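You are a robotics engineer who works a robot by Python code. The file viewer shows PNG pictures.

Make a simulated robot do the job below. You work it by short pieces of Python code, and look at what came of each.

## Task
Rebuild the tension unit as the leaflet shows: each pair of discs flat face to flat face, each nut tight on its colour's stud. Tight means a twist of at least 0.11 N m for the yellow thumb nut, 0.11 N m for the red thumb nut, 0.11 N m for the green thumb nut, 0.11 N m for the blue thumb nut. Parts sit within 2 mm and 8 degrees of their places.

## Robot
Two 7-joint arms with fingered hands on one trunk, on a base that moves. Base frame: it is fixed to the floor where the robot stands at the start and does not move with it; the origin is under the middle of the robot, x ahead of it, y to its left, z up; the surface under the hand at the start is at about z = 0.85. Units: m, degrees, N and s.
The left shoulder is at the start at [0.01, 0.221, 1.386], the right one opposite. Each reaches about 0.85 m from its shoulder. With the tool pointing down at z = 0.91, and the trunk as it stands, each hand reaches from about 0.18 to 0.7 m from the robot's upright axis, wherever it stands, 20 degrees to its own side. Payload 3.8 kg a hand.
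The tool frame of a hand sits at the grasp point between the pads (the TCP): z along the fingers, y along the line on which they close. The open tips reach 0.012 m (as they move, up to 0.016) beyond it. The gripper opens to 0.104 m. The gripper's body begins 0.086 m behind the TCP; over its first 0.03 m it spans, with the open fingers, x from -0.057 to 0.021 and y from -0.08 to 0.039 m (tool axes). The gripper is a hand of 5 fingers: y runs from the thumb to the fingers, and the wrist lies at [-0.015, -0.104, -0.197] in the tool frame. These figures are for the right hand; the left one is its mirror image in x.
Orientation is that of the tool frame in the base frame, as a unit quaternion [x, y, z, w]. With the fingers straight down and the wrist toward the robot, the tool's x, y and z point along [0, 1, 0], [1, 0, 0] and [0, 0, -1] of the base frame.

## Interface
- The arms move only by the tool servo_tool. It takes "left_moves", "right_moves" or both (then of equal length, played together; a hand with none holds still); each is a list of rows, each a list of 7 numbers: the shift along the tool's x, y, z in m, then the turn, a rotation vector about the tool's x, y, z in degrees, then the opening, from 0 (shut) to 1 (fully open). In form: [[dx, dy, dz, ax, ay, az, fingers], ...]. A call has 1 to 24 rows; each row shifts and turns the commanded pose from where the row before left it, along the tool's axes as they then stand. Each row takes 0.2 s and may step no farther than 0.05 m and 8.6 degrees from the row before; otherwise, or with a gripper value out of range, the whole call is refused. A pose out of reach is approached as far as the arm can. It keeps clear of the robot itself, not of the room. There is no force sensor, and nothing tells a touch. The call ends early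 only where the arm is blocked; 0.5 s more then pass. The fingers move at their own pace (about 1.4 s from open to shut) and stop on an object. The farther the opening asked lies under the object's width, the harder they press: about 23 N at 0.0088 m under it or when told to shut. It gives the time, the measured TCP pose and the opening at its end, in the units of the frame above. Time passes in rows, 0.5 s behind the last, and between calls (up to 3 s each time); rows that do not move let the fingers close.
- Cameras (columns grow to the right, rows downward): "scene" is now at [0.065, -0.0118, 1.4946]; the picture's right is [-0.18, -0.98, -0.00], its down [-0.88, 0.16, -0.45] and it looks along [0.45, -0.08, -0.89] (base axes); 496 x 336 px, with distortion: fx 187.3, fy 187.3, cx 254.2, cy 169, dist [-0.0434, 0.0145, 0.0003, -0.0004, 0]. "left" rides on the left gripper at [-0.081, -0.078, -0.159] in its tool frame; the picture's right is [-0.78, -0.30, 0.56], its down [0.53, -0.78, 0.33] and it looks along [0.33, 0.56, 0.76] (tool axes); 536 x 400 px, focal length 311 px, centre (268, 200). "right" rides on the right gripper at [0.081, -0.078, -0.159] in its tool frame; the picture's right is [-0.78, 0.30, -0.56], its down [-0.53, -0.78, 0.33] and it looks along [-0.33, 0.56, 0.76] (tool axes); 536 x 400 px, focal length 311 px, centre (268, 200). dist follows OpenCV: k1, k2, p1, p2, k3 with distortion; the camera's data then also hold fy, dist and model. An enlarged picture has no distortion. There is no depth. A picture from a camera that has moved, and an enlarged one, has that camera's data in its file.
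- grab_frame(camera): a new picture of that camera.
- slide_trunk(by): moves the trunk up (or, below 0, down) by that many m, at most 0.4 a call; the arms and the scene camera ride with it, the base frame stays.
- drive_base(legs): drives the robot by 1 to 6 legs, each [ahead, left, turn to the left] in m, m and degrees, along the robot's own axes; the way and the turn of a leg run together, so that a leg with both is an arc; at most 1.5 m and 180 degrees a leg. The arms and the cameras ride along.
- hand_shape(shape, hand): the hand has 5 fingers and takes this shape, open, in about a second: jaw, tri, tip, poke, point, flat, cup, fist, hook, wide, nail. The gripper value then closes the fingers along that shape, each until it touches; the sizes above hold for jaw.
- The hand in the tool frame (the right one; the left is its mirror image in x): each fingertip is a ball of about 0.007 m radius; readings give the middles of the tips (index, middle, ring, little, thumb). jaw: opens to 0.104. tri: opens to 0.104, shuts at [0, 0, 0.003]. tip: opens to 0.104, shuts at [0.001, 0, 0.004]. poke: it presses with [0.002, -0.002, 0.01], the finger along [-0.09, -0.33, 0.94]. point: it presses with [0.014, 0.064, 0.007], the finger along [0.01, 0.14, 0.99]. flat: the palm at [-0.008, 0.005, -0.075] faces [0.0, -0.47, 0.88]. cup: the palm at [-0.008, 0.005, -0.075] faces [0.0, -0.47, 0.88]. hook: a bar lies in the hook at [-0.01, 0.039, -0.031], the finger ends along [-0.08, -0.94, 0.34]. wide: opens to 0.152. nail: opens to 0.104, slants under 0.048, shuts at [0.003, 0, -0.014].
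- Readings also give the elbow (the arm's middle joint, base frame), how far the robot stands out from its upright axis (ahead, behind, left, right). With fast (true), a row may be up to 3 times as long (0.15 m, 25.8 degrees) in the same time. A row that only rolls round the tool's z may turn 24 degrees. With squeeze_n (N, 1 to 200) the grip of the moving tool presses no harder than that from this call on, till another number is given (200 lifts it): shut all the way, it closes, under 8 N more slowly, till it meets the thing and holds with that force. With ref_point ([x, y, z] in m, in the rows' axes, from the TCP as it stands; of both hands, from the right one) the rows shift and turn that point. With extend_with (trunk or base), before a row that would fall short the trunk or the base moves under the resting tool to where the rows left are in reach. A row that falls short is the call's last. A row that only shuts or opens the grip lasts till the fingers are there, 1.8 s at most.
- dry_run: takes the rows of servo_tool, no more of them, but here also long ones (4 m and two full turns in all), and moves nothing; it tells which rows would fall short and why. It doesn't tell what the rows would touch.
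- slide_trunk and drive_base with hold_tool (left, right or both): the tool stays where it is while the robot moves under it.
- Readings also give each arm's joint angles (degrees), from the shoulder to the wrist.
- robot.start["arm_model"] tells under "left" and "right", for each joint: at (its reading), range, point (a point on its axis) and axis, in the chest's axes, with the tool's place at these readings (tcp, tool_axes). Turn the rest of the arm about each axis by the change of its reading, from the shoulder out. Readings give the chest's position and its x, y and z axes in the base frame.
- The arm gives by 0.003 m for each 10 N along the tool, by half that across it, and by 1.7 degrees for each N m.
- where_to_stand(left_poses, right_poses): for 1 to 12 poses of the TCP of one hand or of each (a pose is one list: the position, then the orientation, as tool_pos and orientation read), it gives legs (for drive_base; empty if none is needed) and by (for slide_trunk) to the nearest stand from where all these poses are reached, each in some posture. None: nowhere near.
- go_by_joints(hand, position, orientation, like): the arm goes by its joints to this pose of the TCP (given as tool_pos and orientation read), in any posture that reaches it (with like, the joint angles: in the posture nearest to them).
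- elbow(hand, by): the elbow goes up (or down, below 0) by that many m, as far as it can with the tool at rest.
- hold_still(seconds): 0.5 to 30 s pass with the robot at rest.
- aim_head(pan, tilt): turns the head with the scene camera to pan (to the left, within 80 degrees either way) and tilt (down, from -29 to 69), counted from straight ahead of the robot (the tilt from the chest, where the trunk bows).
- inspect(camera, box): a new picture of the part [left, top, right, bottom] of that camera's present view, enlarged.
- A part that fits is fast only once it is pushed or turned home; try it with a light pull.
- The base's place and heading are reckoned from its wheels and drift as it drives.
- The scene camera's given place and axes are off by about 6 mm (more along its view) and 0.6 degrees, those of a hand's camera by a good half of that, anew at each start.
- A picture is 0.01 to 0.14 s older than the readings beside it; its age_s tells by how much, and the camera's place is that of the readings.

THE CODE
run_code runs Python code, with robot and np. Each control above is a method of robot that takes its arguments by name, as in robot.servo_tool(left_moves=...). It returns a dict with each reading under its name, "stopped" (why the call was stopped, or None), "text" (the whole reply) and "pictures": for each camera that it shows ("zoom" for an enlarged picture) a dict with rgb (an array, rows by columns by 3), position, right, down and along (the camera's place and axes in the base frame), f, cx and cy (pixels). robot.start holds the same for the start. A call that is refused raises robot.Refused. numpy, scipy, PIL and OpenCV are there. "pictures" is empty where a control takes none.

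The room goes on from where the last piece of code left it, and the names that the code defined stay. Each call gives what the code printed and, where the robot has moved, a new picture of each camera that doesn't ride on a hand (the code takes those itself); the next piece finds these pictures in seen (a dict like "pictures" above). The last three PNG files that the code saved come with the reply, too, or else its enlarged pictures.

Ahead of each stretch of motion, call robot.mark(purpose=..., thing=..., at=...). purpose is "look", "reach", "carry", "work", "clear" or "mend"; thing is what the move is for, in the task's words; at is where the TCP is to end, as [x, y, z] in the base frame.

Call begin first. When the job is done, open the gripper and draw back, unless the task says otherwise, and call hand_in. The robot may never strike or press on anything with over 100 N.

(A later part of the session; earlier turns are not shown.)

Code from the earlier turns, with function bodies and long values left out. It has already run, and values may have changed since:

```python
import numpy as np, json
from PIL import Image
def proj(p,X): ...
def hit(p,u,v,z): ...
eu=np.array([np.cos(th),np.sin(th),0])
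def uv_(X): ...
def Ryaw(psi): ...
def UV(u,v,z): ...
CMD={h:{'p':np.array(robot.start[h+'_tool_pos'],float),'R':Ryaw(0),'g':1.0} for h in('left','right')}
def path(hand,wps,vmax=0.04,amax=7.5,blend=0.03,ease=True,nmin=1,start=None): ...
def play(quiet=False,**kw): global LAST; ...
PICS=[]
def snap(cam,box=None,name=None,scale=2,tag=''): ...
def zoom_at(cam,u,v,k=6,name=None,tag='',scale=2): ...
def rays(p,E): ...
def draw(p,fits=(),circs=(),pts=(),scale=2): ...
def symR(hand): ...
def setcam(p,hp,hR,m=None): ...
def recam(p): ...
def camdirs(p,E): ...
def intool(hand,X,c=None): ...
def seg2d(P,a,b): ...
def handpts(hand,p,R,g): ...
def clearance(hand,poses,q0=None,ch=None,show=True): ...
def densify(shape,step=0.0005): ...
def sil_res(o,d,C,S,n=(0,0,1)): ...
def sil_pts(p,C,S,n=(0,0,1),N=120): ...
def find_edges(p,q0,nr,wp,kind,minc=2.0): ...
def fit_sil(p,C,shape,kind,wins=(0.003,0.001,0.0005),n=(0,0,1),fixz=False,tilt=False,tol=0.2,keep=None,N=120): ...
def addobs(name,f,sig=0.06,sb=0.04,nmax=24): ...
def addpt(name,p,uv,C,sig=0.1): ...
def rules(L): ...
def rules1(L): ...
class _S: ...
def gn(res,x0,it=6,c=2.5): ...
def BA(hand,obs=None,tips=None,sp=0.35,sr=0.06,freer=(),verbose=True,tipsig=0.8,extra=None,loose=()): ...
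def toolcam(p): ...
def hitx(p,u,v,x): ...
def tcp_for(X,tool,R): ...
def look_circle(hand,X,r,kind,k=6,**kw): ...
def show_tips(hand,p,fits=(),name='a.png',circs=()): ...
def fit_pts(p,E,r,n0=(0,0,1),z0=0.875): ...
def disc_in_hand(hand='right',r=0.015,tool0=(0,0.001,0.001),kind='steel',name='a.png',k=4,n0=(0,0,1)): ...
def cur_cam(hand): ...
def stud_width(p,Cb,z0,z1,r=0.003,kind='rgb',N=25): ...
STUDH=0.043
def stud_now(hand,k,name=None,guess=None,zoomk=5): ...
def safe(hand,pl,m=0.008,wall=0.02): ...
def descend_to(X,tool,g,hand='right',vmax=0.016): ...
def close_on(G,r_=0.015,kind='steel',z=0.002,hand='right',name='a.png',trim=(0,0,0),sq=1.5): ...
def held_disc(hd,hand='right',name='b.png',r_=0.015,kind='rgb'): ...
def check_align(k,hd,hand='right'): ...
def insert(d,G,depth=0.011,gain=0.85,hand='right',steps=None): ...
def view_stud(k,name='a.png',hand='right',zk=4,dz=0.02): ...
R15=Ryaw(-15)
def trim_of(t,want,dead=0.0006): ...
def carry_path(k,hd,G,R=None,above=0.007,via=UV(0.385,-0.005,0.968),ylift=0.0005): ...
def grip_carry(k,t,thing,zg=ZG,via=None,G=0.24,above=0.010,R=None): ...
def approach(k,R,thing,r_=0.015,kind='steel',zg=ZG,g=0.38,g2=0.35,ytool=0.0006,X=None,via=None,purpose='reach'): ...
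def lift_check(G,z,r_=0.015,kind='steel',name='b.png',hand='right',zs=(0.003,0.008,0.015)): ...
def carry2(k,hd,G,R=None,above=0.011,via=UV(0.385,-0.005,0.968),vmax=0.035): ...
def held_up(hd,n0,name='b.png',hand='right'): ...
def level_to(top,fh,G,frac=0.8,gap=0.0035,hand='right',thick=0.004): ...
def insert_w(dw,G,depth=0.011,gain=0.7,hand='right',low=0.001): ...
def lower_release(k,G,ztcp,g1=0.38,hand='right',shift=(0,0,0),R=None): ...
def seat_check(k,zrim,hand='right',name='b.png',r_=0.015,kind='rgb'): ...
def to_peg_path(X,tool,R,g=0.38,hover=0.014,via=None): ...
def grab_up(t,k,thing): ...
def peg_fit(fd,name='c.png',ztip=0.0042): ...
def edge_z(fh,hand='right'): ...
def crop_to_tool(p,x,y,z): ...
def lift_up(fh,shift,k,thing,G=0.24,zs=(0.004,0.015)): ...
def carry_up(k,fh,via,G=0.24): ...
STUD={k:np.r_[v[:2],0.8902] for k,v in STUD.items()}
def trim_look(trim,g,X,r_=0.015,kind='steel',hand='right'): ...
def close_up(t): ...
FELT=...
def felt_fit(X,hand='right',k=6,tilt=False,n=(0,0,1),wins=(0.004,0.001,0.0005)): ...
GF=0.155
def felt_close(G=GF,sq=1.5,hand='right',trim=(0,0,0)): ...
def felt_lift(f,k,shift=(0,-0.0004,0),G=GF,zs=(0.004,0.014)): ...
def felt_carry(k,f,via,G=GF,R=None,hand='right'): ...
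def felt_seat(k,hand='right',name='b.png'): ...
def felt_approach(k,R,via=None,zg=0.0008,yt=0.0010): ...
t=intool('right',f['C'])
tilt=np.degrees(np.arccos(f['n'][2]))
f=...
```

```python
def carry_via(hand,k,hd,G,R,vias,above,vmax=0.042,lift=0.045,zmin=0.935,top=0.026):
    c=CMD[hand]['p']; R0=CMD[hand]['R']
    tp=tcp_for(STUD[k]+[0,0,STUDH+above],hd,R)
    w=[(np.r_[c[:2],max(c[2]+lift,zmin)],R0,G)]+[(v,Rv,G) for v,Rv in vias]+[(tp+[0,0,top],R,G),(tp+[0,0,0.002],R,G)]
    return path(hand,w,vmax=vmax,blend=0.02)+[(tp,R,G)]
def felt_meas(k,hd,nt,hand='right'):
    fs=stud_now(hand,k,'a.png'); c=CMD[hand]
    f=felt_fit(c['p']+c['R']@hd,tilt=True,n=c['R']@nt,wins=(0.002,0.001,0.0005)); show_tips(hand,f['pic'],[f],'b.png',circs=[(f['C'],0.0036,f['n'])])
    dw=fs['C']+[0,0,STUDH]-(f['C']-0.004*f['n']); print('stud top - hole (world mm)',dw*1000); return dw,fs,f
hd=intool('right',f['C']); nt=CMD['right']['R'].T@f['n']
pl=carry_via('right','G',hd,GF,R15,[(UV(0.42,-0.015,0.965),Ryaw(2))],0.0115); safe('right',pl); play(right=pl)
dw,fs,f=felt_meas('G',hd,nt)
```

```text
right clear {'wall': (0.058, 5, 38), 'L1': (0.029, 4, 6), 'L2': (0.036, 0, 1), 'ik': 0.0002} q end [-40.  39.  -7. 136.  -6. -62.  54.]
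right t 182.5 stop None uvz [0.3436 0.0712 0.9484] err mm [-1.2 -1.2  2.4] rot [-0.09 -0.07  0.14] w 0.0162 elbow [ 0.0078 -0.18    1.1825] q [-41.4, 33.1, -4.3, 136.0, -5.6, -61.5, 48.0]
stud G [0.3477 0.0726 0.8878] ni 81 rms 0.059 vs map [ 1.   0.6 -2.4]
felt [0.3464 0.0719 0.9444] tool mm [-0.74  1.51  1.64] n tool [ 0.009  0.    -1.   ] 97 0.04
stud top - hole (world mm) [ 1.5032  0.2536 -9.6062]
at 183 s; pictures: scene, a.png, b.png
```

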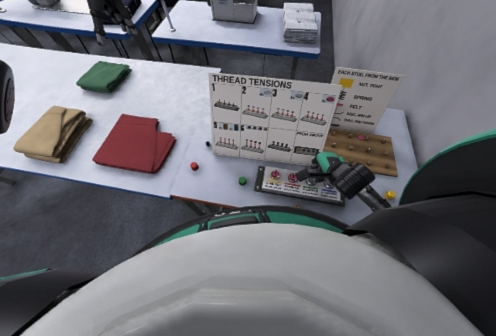

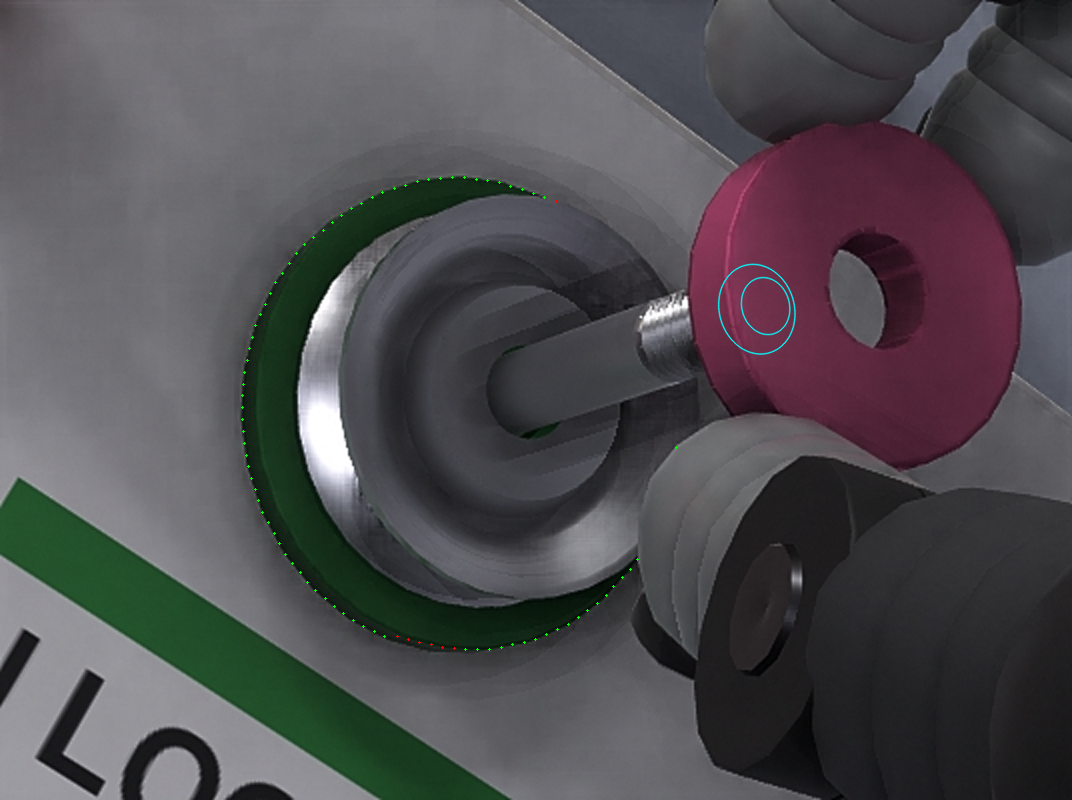

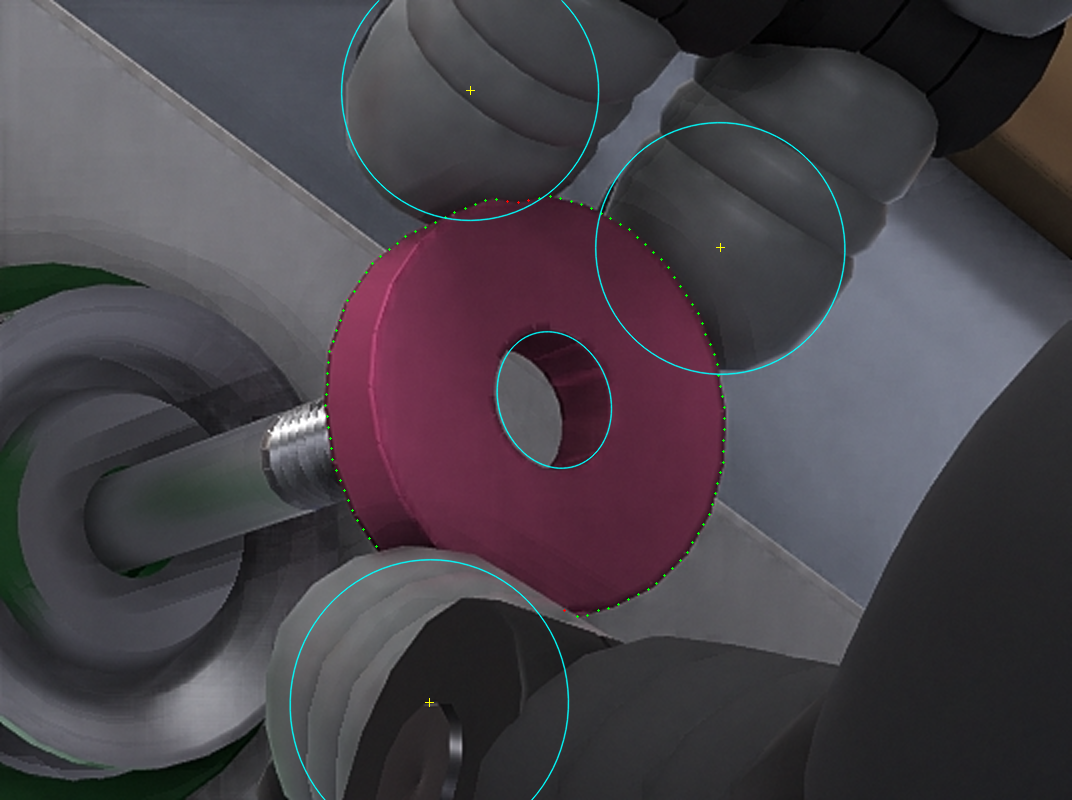

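```python
insert_w(dw,GF,gain=0.6); view_stud('G')
```

```text
right t 184.0 stop None uvz [0.3451 0.0731 0.9277] err mm [-0.5  0.2  1.3] rot [-0.09 -0.07  0.14] w 0.0143 elbow [ 0.008  -0.1712  1.1747] q [-40.2, 32.0, -5.9, 132.2, -7.2, -58.8, 48.3]
at 184 s; pictures: scene, a.png
```

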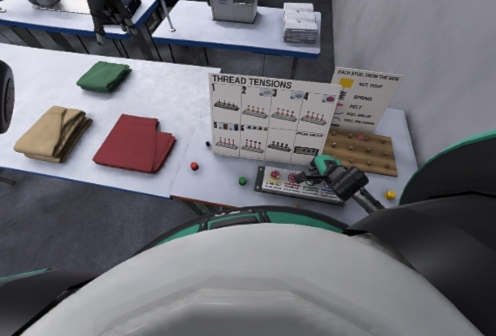

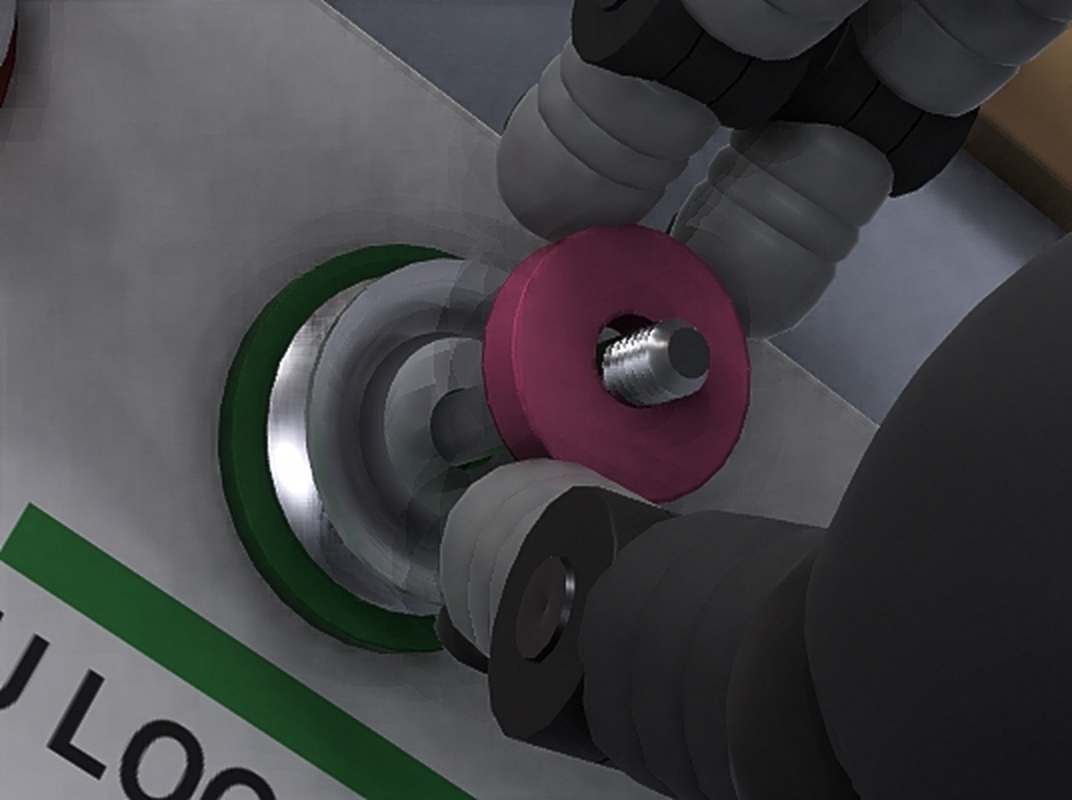

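```python
lower_release('G',GF,0.023,g1=0.33,shift=-0.0004*np.r_[eu[:2],0]); felt_seat('G')
p=snap('scene',[345,125,385,152],'a.png')
for i,pp in enumerate(PICS[-40:]):
    if pp['cam']=='right':
        q=proj(recam(pp),FELT['f3']); 
        if 0<q[0]<536 and 0<q[1]<400: print(len(PICS)-40+i,pp['f'],q)
```

```text
right t 186.1 stop None uvz [0.3446 0.0716 0.9144] err mm [-0.6 -1.3  1.2] rot [-0.09 -0.07  0.14] w 0.0313 elbow [ 0.0055 -0.1722  1.1726] q [-39.9, 31.3, -6.6, 129.9, -8.2, -56.8, 48.6]
base [0.3468 0.0727 0.8887] 69 felt rel mm [ 0.61 -0.65 12.71] n [ 0.002 -0.007  1.   ] 109
150 310.8 [397.906  166.3391]
154 310.8 [297.2998 297.6127]
at 186 s; pictures: scene, b.png, a.png
```

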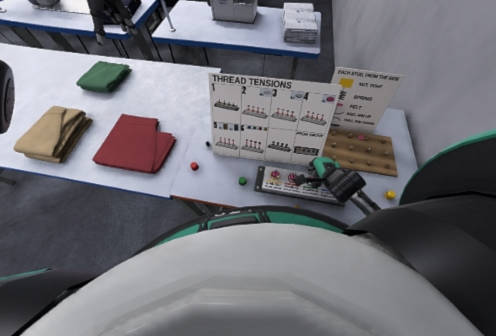

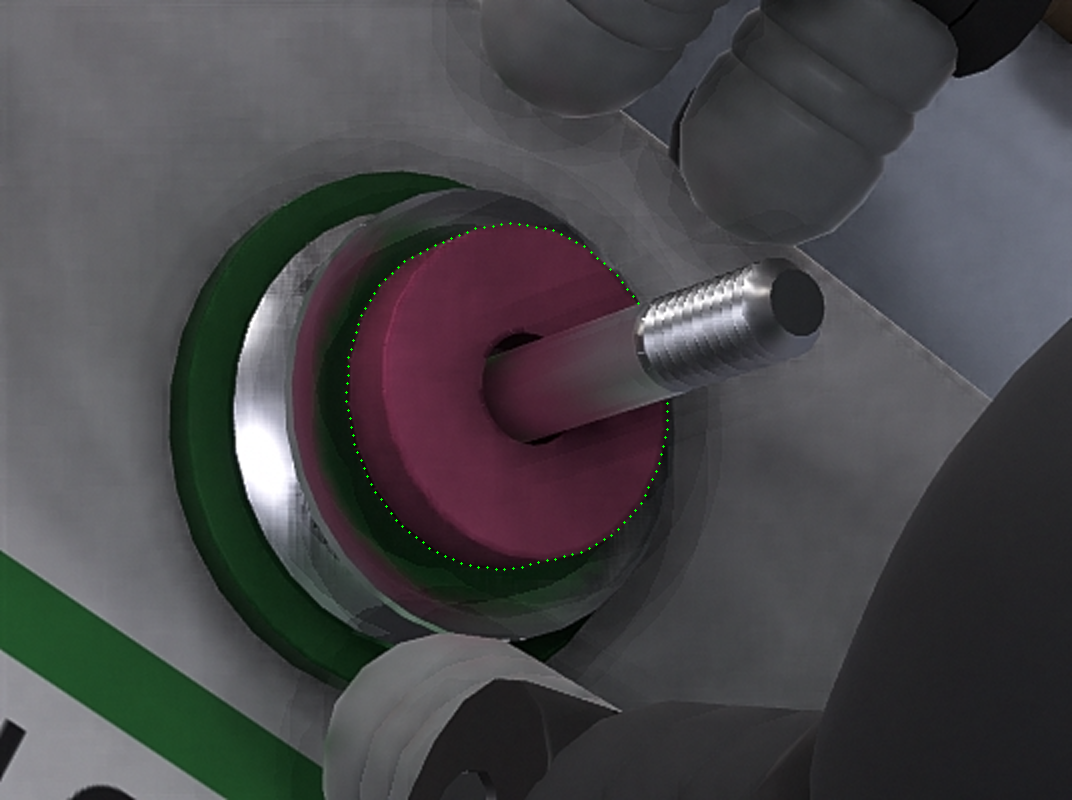

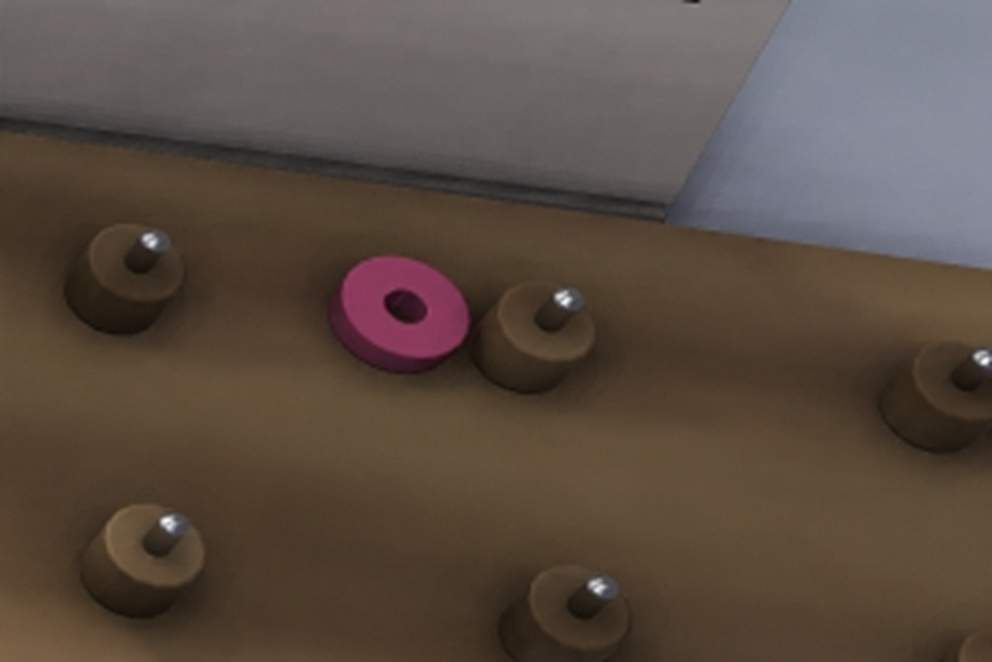

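```python
print(robot.start.keys())
X=FELT['f3']
for psi in (-35,-45,-55,-65):
    R=Ryaw(psi); c=CMD['right']['p']
    pl=path('right',[(np.r_[c[:2],0.968],R15,0.33),(UV(0.39,-0.02,0.968),Ryaw(-20),0.5),(UV(0.55,-0.125,0.955),R,1.0)],vmax=0.042,blend=0.02)
    clearance('right',pl)
    pl+=path('right',[(X+[0,0,0.03],R,0.31),(X+[0,0,0.003],R,0.31)],start={'p':pl[-1][0],'R':R,'g':1.0})
    clearance('right',pl)
```

```text
dict_keys(['stopped', 'text', 'time_s', 'left_tool_pos', 'left_orientation', 'left_gripper_width', 'left_shape', 'left_fingertips', 'left_joint angles', 'left_elbow', 'right_tool_pos', 'right_orientation', 'right_gripper_width', 'right_shape', 'right_fingertips', 'right_joint angles', 'right_elbow', 'trunk travel left (down, up)', 'robot x, y, heading', 'stands out', 'chest position', 'chest axes', 'head pan, tilt', 'pictures', 'arm_model'])
right clear {'wall': (0.103, 5, 38), 'L1': (0.064, 3, 5), 'L2': (0.065, 9, 5), 'ik': 0} q end [-18.  49.  10.  99.  25. -56.  44.]
right clear {'wall': (0.103, 5, 38), 'L1': (0.049, 12, 26), 'L2': (0.007, 14, 5), 'ik': 0} q end [  2.  43.  -4.  70.  23. -42.  36.]
right clear {'wall': (0.106, 4, 38), 'L1': (0.05, 9, 26), 'L2': (0.068, 9, 5), 'ik': 0} q end [-14.  44.  10. 100.  17. -64.  51.]
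right clear {'wall': (0.106, 4, 38), 'L1': (0.037, 11, 26), 'L2': (0.008, 14, 5), 'ik': 0} q end [  3.  39.  -2.  71.  13. -48.  47.]
right clear {'wall': (0.106, 4, 38), 'L1': (0.034, 10, 26), 'L2': (0.071, 10, 4), 'ik': 0} q end [-10.  39.   9.  99.   9. -71.  58.]
right clear {'wall': (0.106, 4, 38), 'L1': (0.03, 12, 26), 'L2': (0.009, 15, 4), 'ik': 0} q end [  5.  35.  -0.  70.   5. -55.  57.]
right clear {'wall': (0.108, 4, 38), 'L1': (0.024, 11, 26), 'L2': (0.076, 11, 4), 'ik': 0} q end [ -6.  35.   9.  98.   3. -78.  65.]
right clear {'wall': (0.108, 4, 38), 'L1': (0.023, 12, 26), 'L2': (0.01, 16, 4), 'ik': 0} q end [  8.  32.   0.  68.  -1. -61.  65.]
at 186 s; pictures: none, as the robot has not moved
```

```python
X=FELT['f3']; R55=Ryaw(-55); c=CMD['right']['p']
robot.mark(purpose='reach',thing='felt',at=(X+[0,0,0.0]).tolist())
pl=path('right',[(np.r_[c[:2],0.968],R15,0.33),(UV(0.39,-0.03,0.968),Ryaw(-22),0.4),(UV(0.565,-0.135,0.95),R55,0.6)],vmax=0.042,blend=0.02)
safe('right',pl); play(right=pl)
LAST=robot.hand_shape(shape='nail',hand='right'); CMD['right']['g']=1.0; print(LAST['text'])
pl=path('right',[(X+[0,0,0.055],R55,0.45),(X+[0,0,0.032],R55,0.31)],vmax=0.012); safe('right',pl); r=play(right=pl+[pl[-1]]); print(r['right_fingertips'])
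p=recam(snap('right',None,'a.png'))
p=recam(zoom_at('right',268,240,3)); show_tips('right',p,[],'b.png',circs=[(X,0.011)])
p2=snap('scene',[330,95,420,156],'c.png')
```

```text
right clear {'wall': (0.106, 4, 38), 'L1': (0.036, 10, 26), 'L2': (0.07, 10, 4), 'ik': 0} q end [ -8.  40.   8.  95.  10. -69.  57.]
right t 188.8 stop None uvz [ 0.5646 -0.1337  0.9512] err mm [-0.4  1.3  1.2] rot [0.07 0.14 0.28] w 0.0623 elbow [ 0.1522 -0.1663  1.1651] q [-7.6, 40.8, 8.0, 94.8, 11.0, -69.4, 57.1]
time_s: 189.7
left_tool_pos: [0.7226, 0.4573, 1.2293]
left_orientation: [0.829, 0.545, -0.072, -0.108]
left_gripper_width: 0.1038
left_shape: jaw
left_fingertips: [[-0.0058, 0.0583, 0.0028], [0.0104, 0.0588, 0.0044], [0.0284, 0.06, -0.0004], [0.0426, 0.0567, -0.0183], [0.0, -0.059, 0.0018]]
left_joint angles: [80.7, 20.1, -41.5, 38.5, 53.3, -87.3, -15.2]
left_elbow: [0.3667, 0.5081, 1.3611]
right_tool_pos: [0.484, -0.3205, 0.9508]
right_orientation: [0.953, 0.303, -0.001, 0.0]
right_gripper_width: 0.0994
right_shape: nail
right_fingertips: [[0.0011, 0.0592, 0.0014], [-0.0094, -0.0029, -0.045], [-0.0246, -0.0071, -0.0571], [-0.0359, -0.0079, -0.0619], [0.0009, -0.0592, 0.0019]]
right_joint angles: [-7.6, 40.7, 7.9, 94.7, 10.9, -69.2, 57.2]
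right_elbow: [0.0836, -0.206, 1.1656]
trunk travel left (down, up): [-0.456, 0.0]
robot x, y, heading: [0.0728, 0.207, 0.2]
stands out: [0.733, 0.37, 0.373, 0.586]
chest position: [0.0447, 0.2054, 1.3851]
chest axes: [[1.0, -0.0002, -0.0002], [0.0002, 1.0, 0.0], [0.0002, 0.0, 1.0]]
head pan, tilt: [-10.2, 62.9]
right clear {'wall': (0.155, 0, 38), 'L1': (0.034, 1, 26), 'L2': (0.023, 7, 4), 'ik': 0.0001} q end [  3.  37.   1.  76.   7. -59.  56.]
right t 192.0 stop None uvz [ 0.6001 -0.1406  0.8962] err mm [-0.9 -0.6  1.2] rot [-0.03  0.11  0.28] w 0.0338 elbow [ 0.1859 -0.1367  1.1553] q [3.3, 37.3, 1.3, 76.4, 7.6, -59.2, 55.4]
[[0.001, 0.0233, -0.0143], [-0.009, -0.0037, -0.0464], [-0.0246, -0.0071, -0.0571], [-0.0359, -0.0079, -0.0619], [0.0009, -0.0262, -0.0152]]
at 192 s; pictures: scene, a.png, b.png, c.png
```

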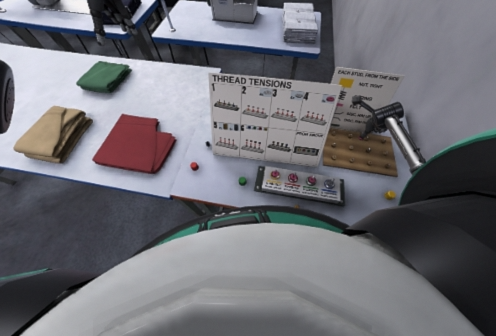

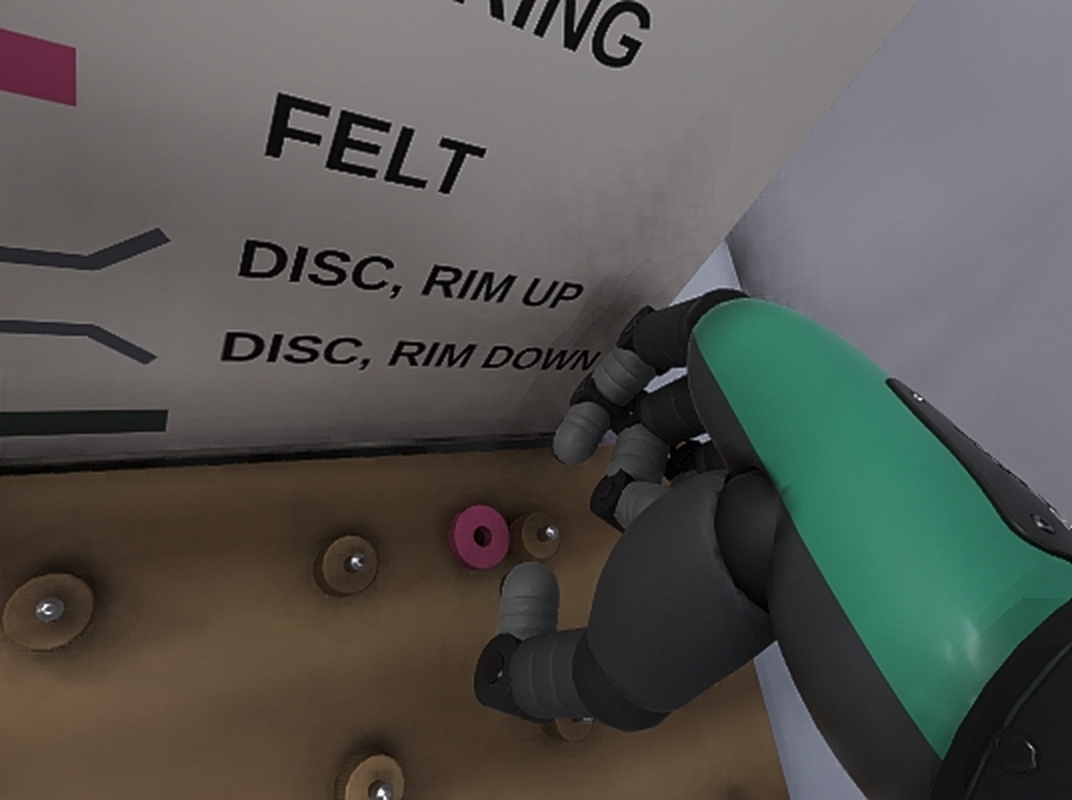

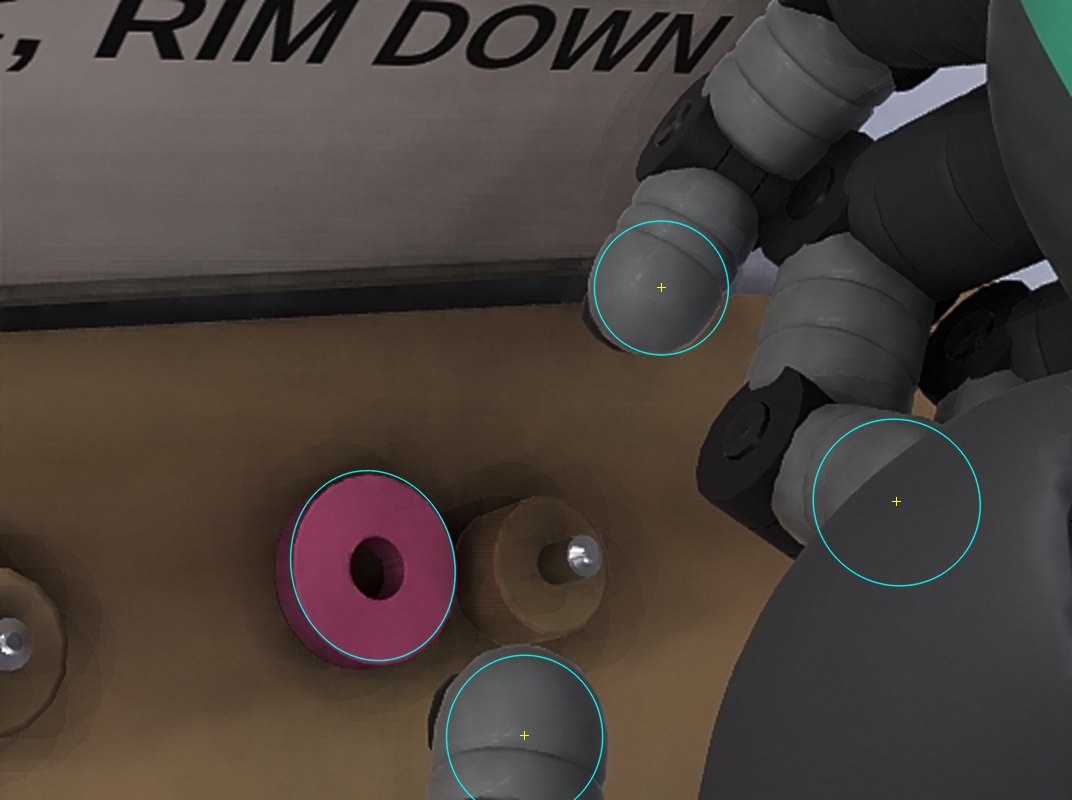

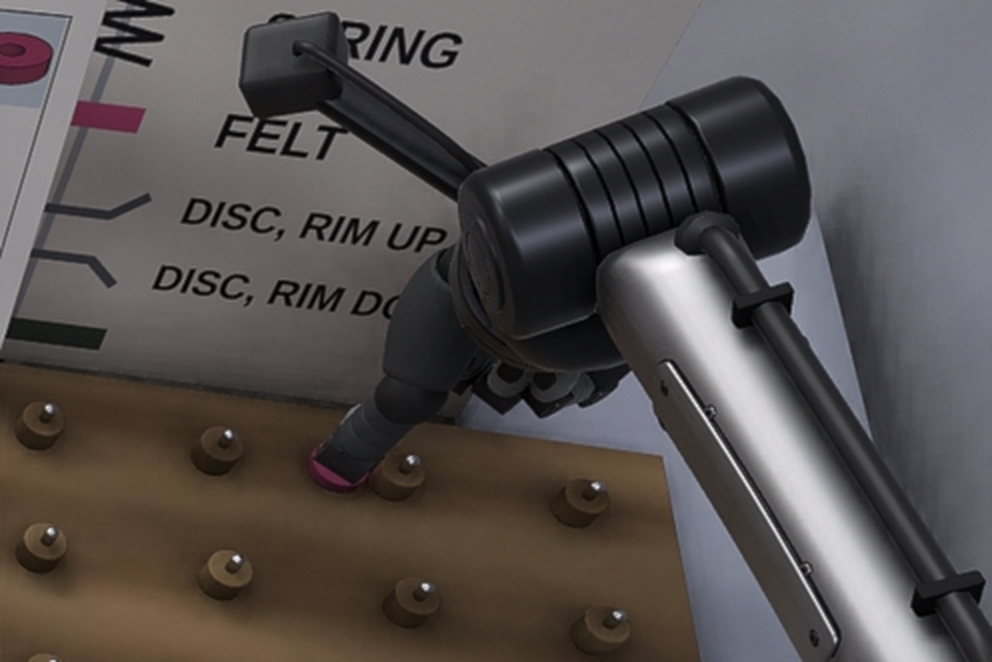

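```python
pz=PICS[-2]; pf=PICS[-3]; c=CMD['right']
def tool_hit(p,u,v,axis,val,hand='right'):
    c=p['cmd'][hand]; o,d=rays(p,np.array([[u,v]],float)); o=c['R'].T@(np.array(o).reshape(3)-c['p']); d=c['R'].T@d[0]
    return o+d*(val-o[axis])/d[axis]
for nm,(pp,u,v) in {'DIP':(pz,336,61),'PIP':(pf,318,164),'thumbIP':(pf,247,333),'nailI':(pz,298,165),'nailT':(pz,219,348)}.items():
    print(nm,[(tool_hit(pp,u,v,0,x)*1000).round(1) for x in ((0.008,0.010) if nm[:4]!='nail' else (0.001,0.006))])
for u,v in((20,163),(150,157),(290,151)): print('board edge',uv_(hit(pz,u,v,0.858)))
for u,v in((20,146),(150,139),(290,131)): print('leaflet foot',uv_(hit(pz,u,v,0.856)))
f=felt_fit(X); print('pedestal',uv_(hit(pz,277,283,0.868)))
Image.fromarray(draw(f['pic'],[f])).save('a.png')
p=recam(zoom_at('right',280,222,6,'b.png')); p=recam(zoom_at('right',262,290,6,'c.png'))
```

```text
DIP [array([  8. ,  35.8, -23.9]), array([ 10. ,  32.6, -27.7])]
PIP [array([  8. ,  49.3, -44.3]), array([ 10. ,  45.8, -47.5])]
thumbIP [array([  8. , -49.1, -27.6]), array([ 10. , -49.9, -31.2])]
nailI [array([ 1. , 18.6, -9.7]), array([  6. ,  12.5, -19.2])]
nailT [array([  1. , -21.8,  -3.5]), array([  6. , -25.4, -13.3])]
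board edge [ 0.6321 -0.1083  0.858 ]
board edge [ 0.6318 -0.1416  0.858 ]
board edge [ 0.6314 -0.1852  0.858 ]
leaflet foot [ 0.6366 -0.1096  0.856 ]
leaflet foot [ 0.637  -0.1436  0.856 ]
leaflet foot [ 0.6376 -0.1883  0.856 ]
felt [ 0.6006 -0.1409  0.8618] tool mm [-0.99  0.23 33.2 ] n tool [ 0.  0. -1.] 117 0.034
pedestal [ 0.5961 -0.1651  0.868 ]
at 192 s; pictures: a.png, b.png, c.png
```

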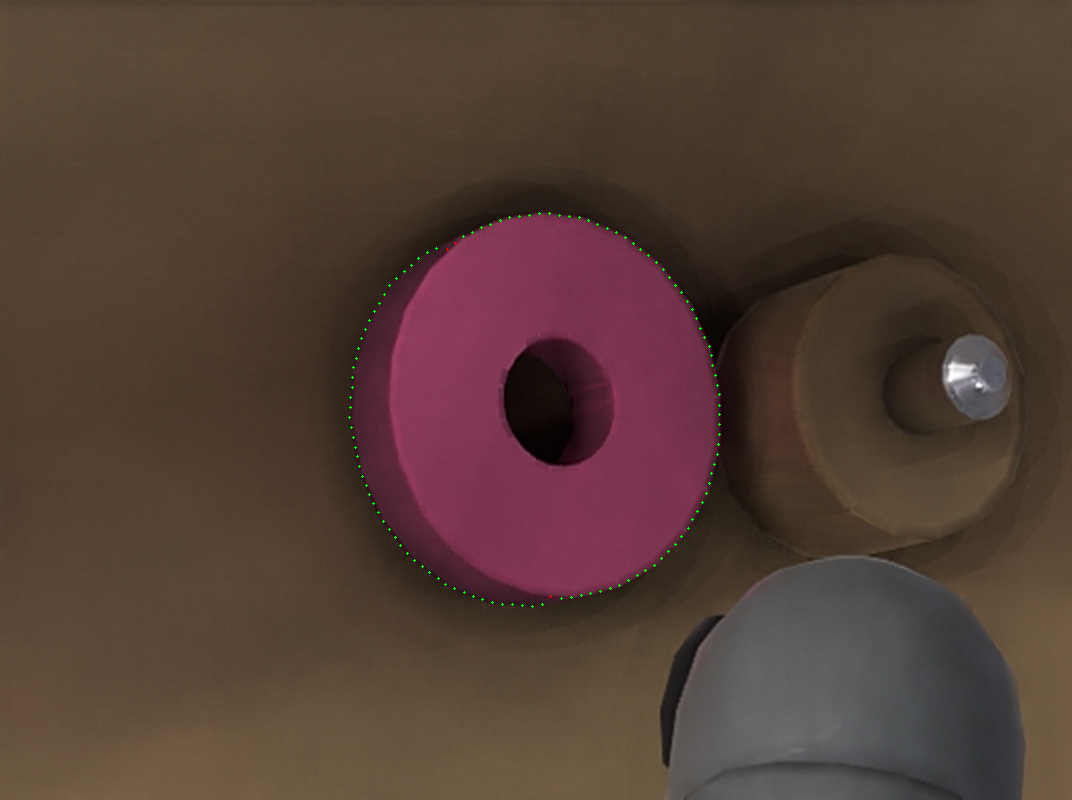

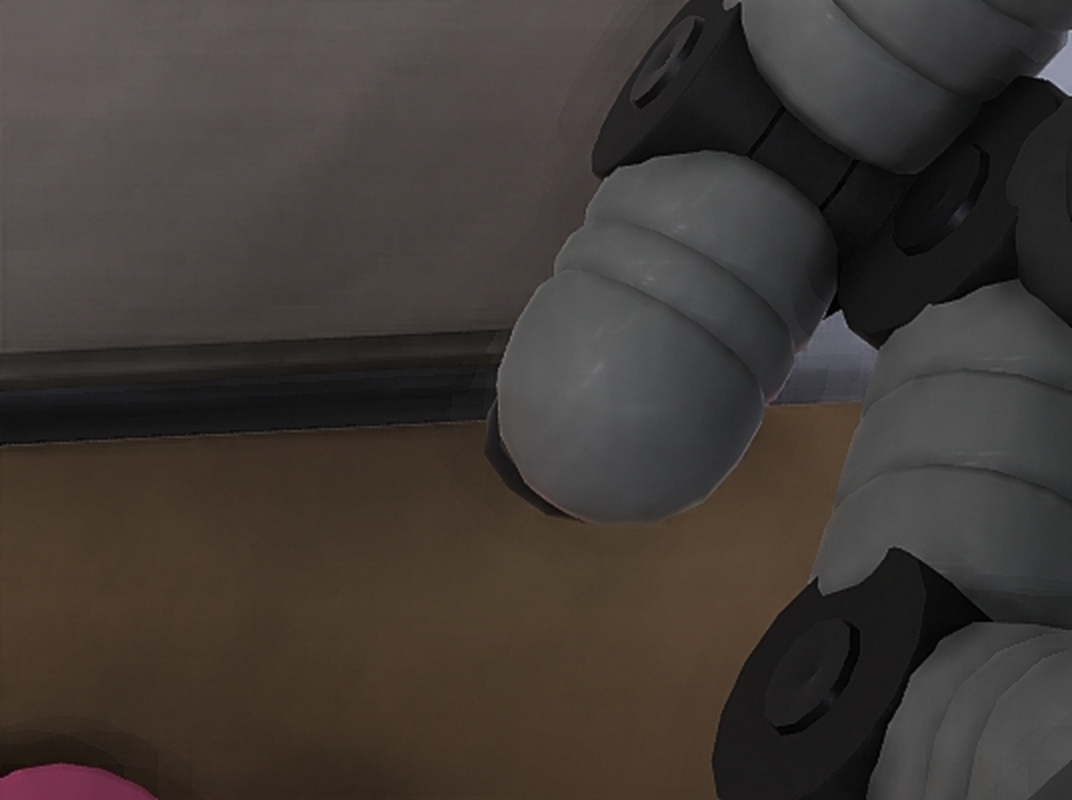

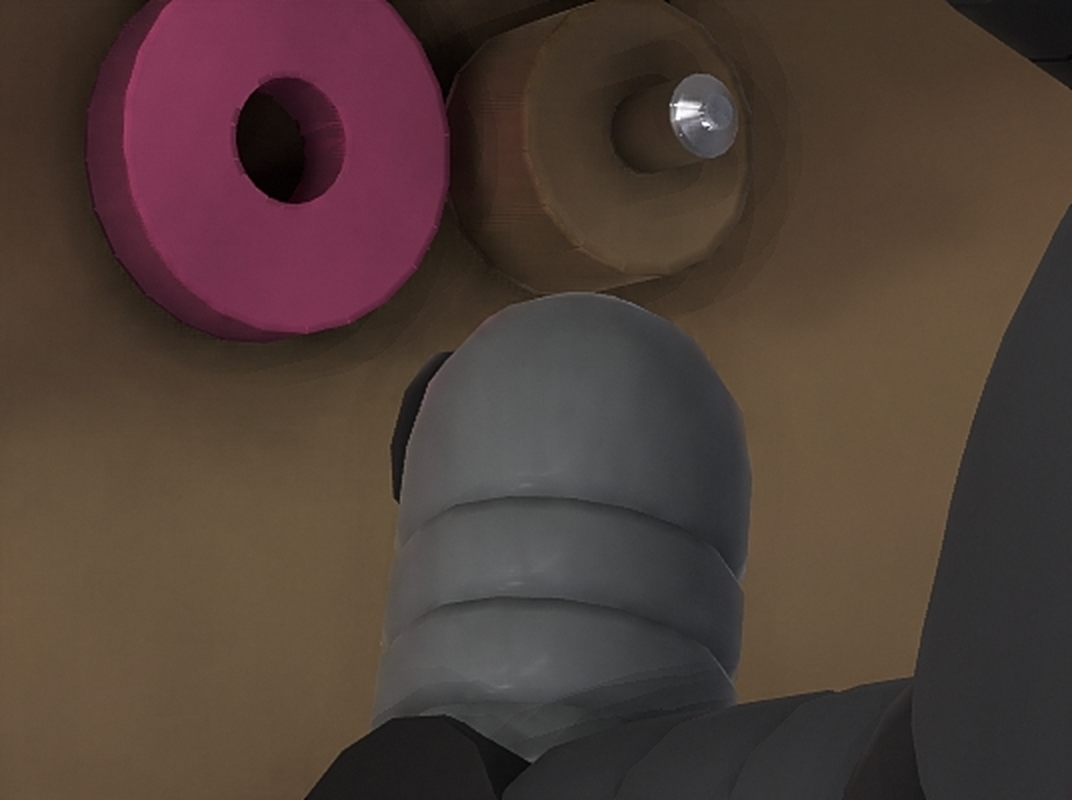

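```python
R62=Ryaw(-62); Xf=np.r_[f['C'][:2],0.8625]
tp=tcp_for(Xf,(0.001,-0.0012,-0.0055),R62); print(uv_(tp))
pl=path('right',[(tp+[0,0,0.016],R62,0.31),(tp,R62,0.31)],vmax=0.012,blend=0.004); r=play(right=pl); print(r['right_fingertips'])
f=felt_fit(Xf); show_tips('right',f['pic'],[f],'a.png')
p=recam(zoom_at('right',290,230,2.5,'b.png'))
```

```text
[ 0.6008 -0.1425  0.857 ]
right t 193.5 stop None uvz [ 0.6011 -0.1437  0.8579] err mm [ 0.3 -1.2  0.9] rot [0.22 0.06 0.13] w 0.0325 elbow [ 0.1971 -0.1106  1.1457] q [7.8, 32.9, -0.2, 67.0, 0.6, -57.2, 62.4]
[[0.0019, 0.0236, -0.0145], [-0.009, -0.0037, -0.0464], [-0.0254, -0.0067, -0.0556], [-0.0359, -0.0079, -0.0619], [0.0014, -0.0241, -0.0148]]
felt [ 0.6002 -0.1406  0.8621] tool mm [ 0.92 -1.75 -5.09] n tool [ 0.  0. -1.] 111 0.044
at 193 s; pictures: scene, a.png, b.png
```

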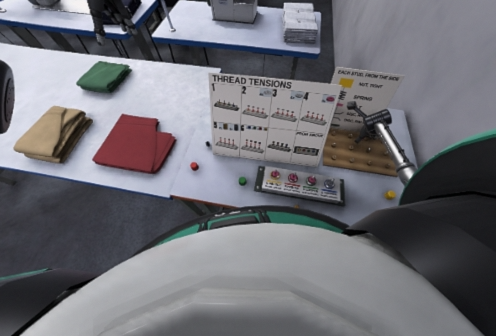

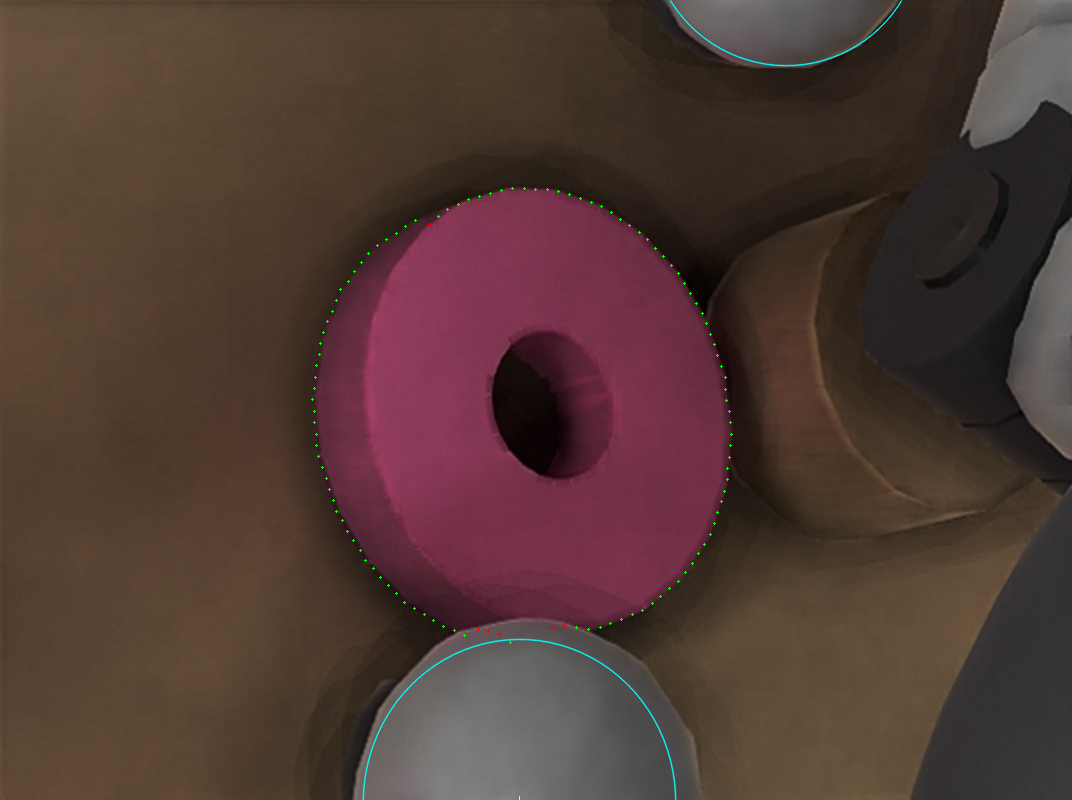

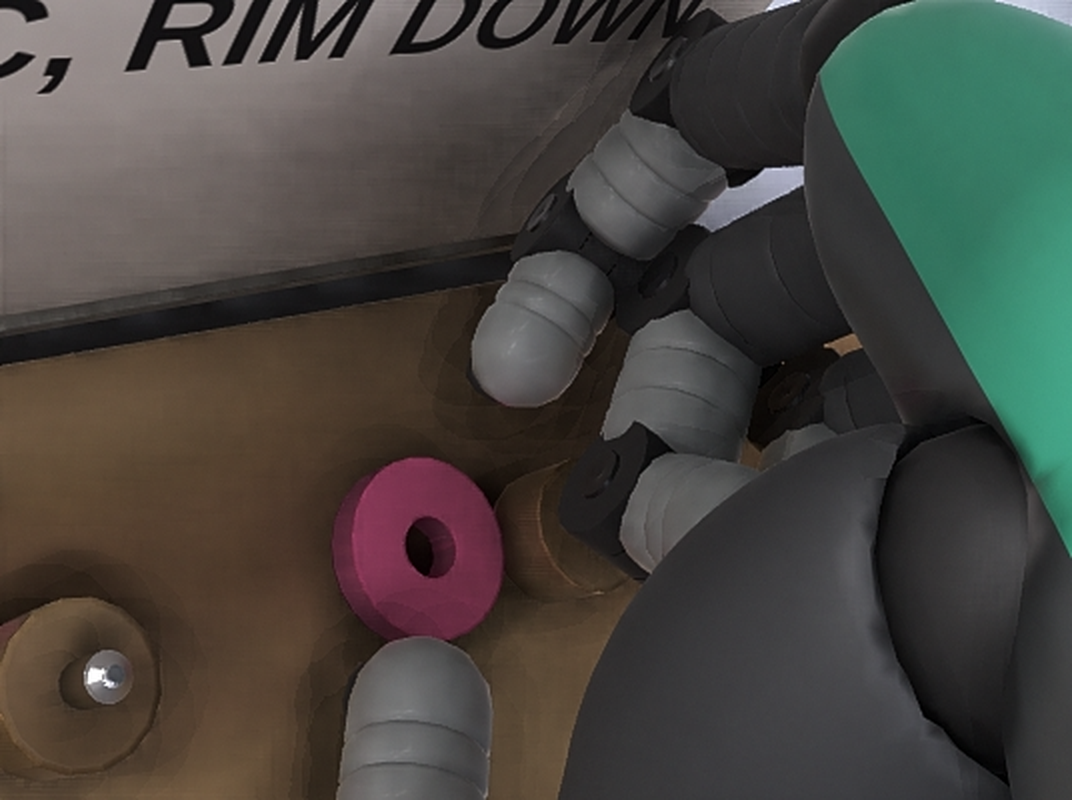

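```python
pz=PICS[-1]
for x in(0,-0.001,-0.002,-0.003): print('mid DIP',(tool_hit(pz,299,235,0,x)*1000).round(1),'mid PIP',(tool_hit(pz,329,141,0,x)*1000).round(1),'idx DIP',(tool_hit(pz,271,105,0,x+0.0105)*1000).round(1))
# pedestal/peg from the earlier picture
pp=PICS[-5]; print(pp['f'])
for i in range(-8,0): print(i,PICS[i]['cam'],PICS[i]['f'],PICS[i]['pose_id'])
```

```text
mid DIP [  0.   -1.5 -40.3] mid PIP [  0.   22.5 -41.7] idx DIP [ 10.5  30.8 -30.1]
mid DIP [ -1.   -0.5 -38.8] mid PIP [ -1.   23.8 -40.2] idx DIP [  9.5  32.4 -28.2]
mid DIP [ -2.    0.5 -37.3] mid PIP [ -2.   25.1 -38.7] idx DIP [  8.5  34.  -26.3]
mid DIP [ -3.    1.4 -35.7] mid PIP [ -3.   26.3 -37.2] idx DIP [  7.5  35.5 -24.4]
1871.5
-8 right 310.8 102
-7 right 927.6 102
-6 scene 979.8 102
-5 right 1871.5 102
-4 right 1850.7 102
-3 right 1850.7 102
-2 right 1871.5 103
-1 right 776.9 103
at 193 s; pictures: none, as the robot has not moved
```

```python
c=CMD['right']['p']+R62@np.array([0,-0.0004,0])
r=play(right=[(c-[0,0,0.004],R62,0.31),(c-[0,0,0.0068],R62,0.31),(c-[0,0,0.0068],R62,0.0)],squeeze_n=5); print(r['right_fingertips'])
cc=CMD['right']; f=felt_fit(cc['p']+R62@np.array([0.001,-0.001,-0.013]),tilt=True); show_tips('right',f['pic'],[f],'a.png',circs=[(f['C'],0.0036,f['n'])])
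```

```text
right t 195.9 stop None uvz [ 0.5999 -0.143   0.8528] err mm [-0.6 -0.8  2.6] rot [0.22 0.06 0.13] w 0.0163 elbow [ 0.202  -0.1071  1.1442] q [8.4, 32.5, -0.5, 65.5, 0.1, -56.1, 62.6]
[[0.0029, 0.0152, -0.0125], [-0.0093, -0.0035, -0.0526], [-0.0253, -0.0069, -0.0609], [-0.0363, -0.0066, -0.0669], [0.0035, -0.0167, -0.0154]]
felt [ 0.6014 -0.1406  0.8614] tool mm [  1.76  -0.43 -11.19] n tool [-0.005  0.001 -1.   ] 82 0.033
at 196 s; pictures: scene, a.png
```

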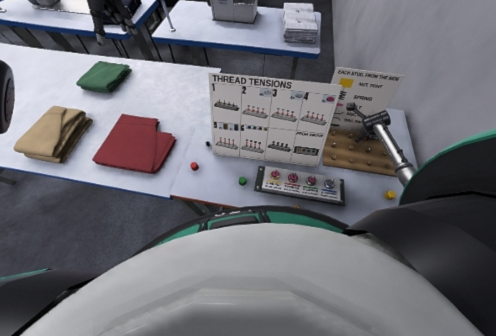

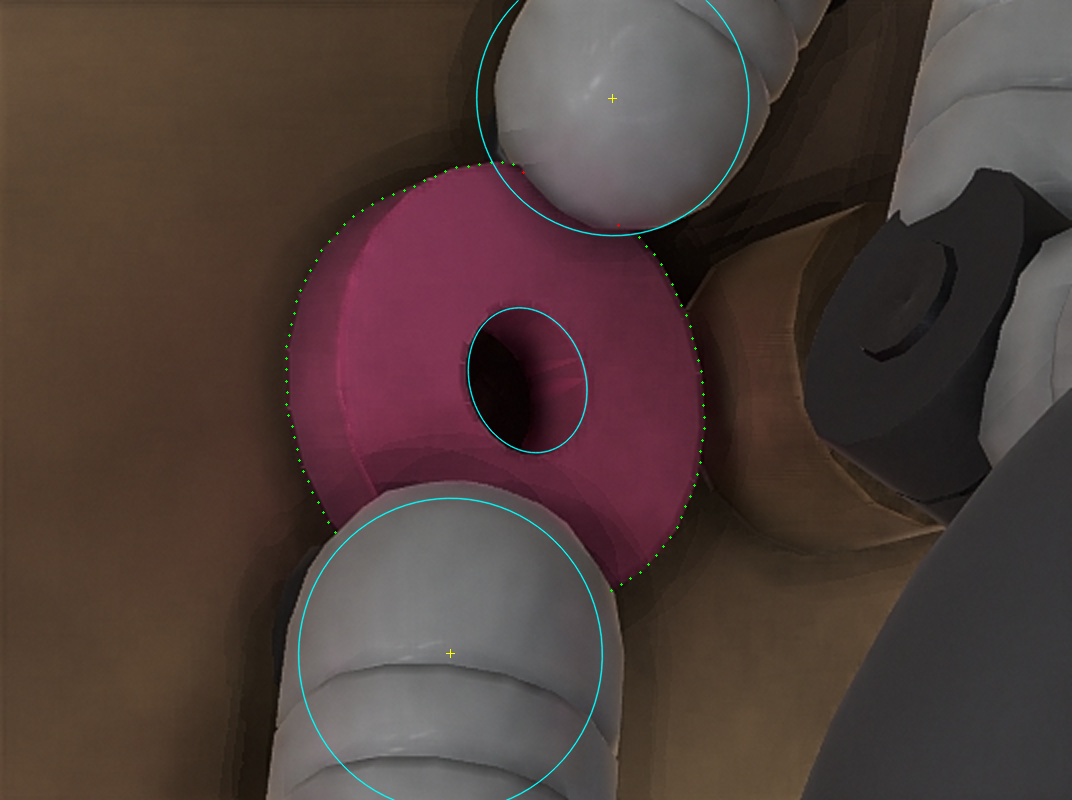

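```python
robot.mark(purpose='carry',thing='felt',at=(STUD['B']+[0,0,0.012]).tolist())
c=CMD['right']['p']; hd=intool('right',f['C'])
r=play(right=[(c+[0,0,z],R62,0.0) for z in (0.008,0.016)]); print(r['right_fingertips'])
cc=CMD['right']; f=felt_fit(cc['p']+R62@hd,tilt=True); show_tips('right',f['pic'],[f],'a.png',circs=[(f['C'],0.0036,f['n'])])
p=recam(zoom_at('right',270,250,3,'b.png'))
```

```text
right t 196.7 stop None uvz [ 0.6005 -0.1419  0.8658] err mm [ 0.   0.3 -0.4] rot [0.22 0.06 0.13] w 0.0151 elbow [ 0.1956 -0.1155  1.1476] q [7.3, 33.2, 0.4, 68.8, 1.1, -58.6, 62.0]
[[0.0029, 0.0152, -0.0125], [-0.0088, -0.0032, -0.0574], [-0.0252, -0.0063, -0.0637], [-0.0357, -0.0062, -0.0684], [0.0035, -0.0167, -0.0154]]
felt [ 0.6012 -0.1398  0.8762] tool mm [ 2.23 -1.07 -9.99] n tool [-0.004 -0.088 -0.996] 82 0.029
at 197 s; pictures: scene, a.png, b.png
```

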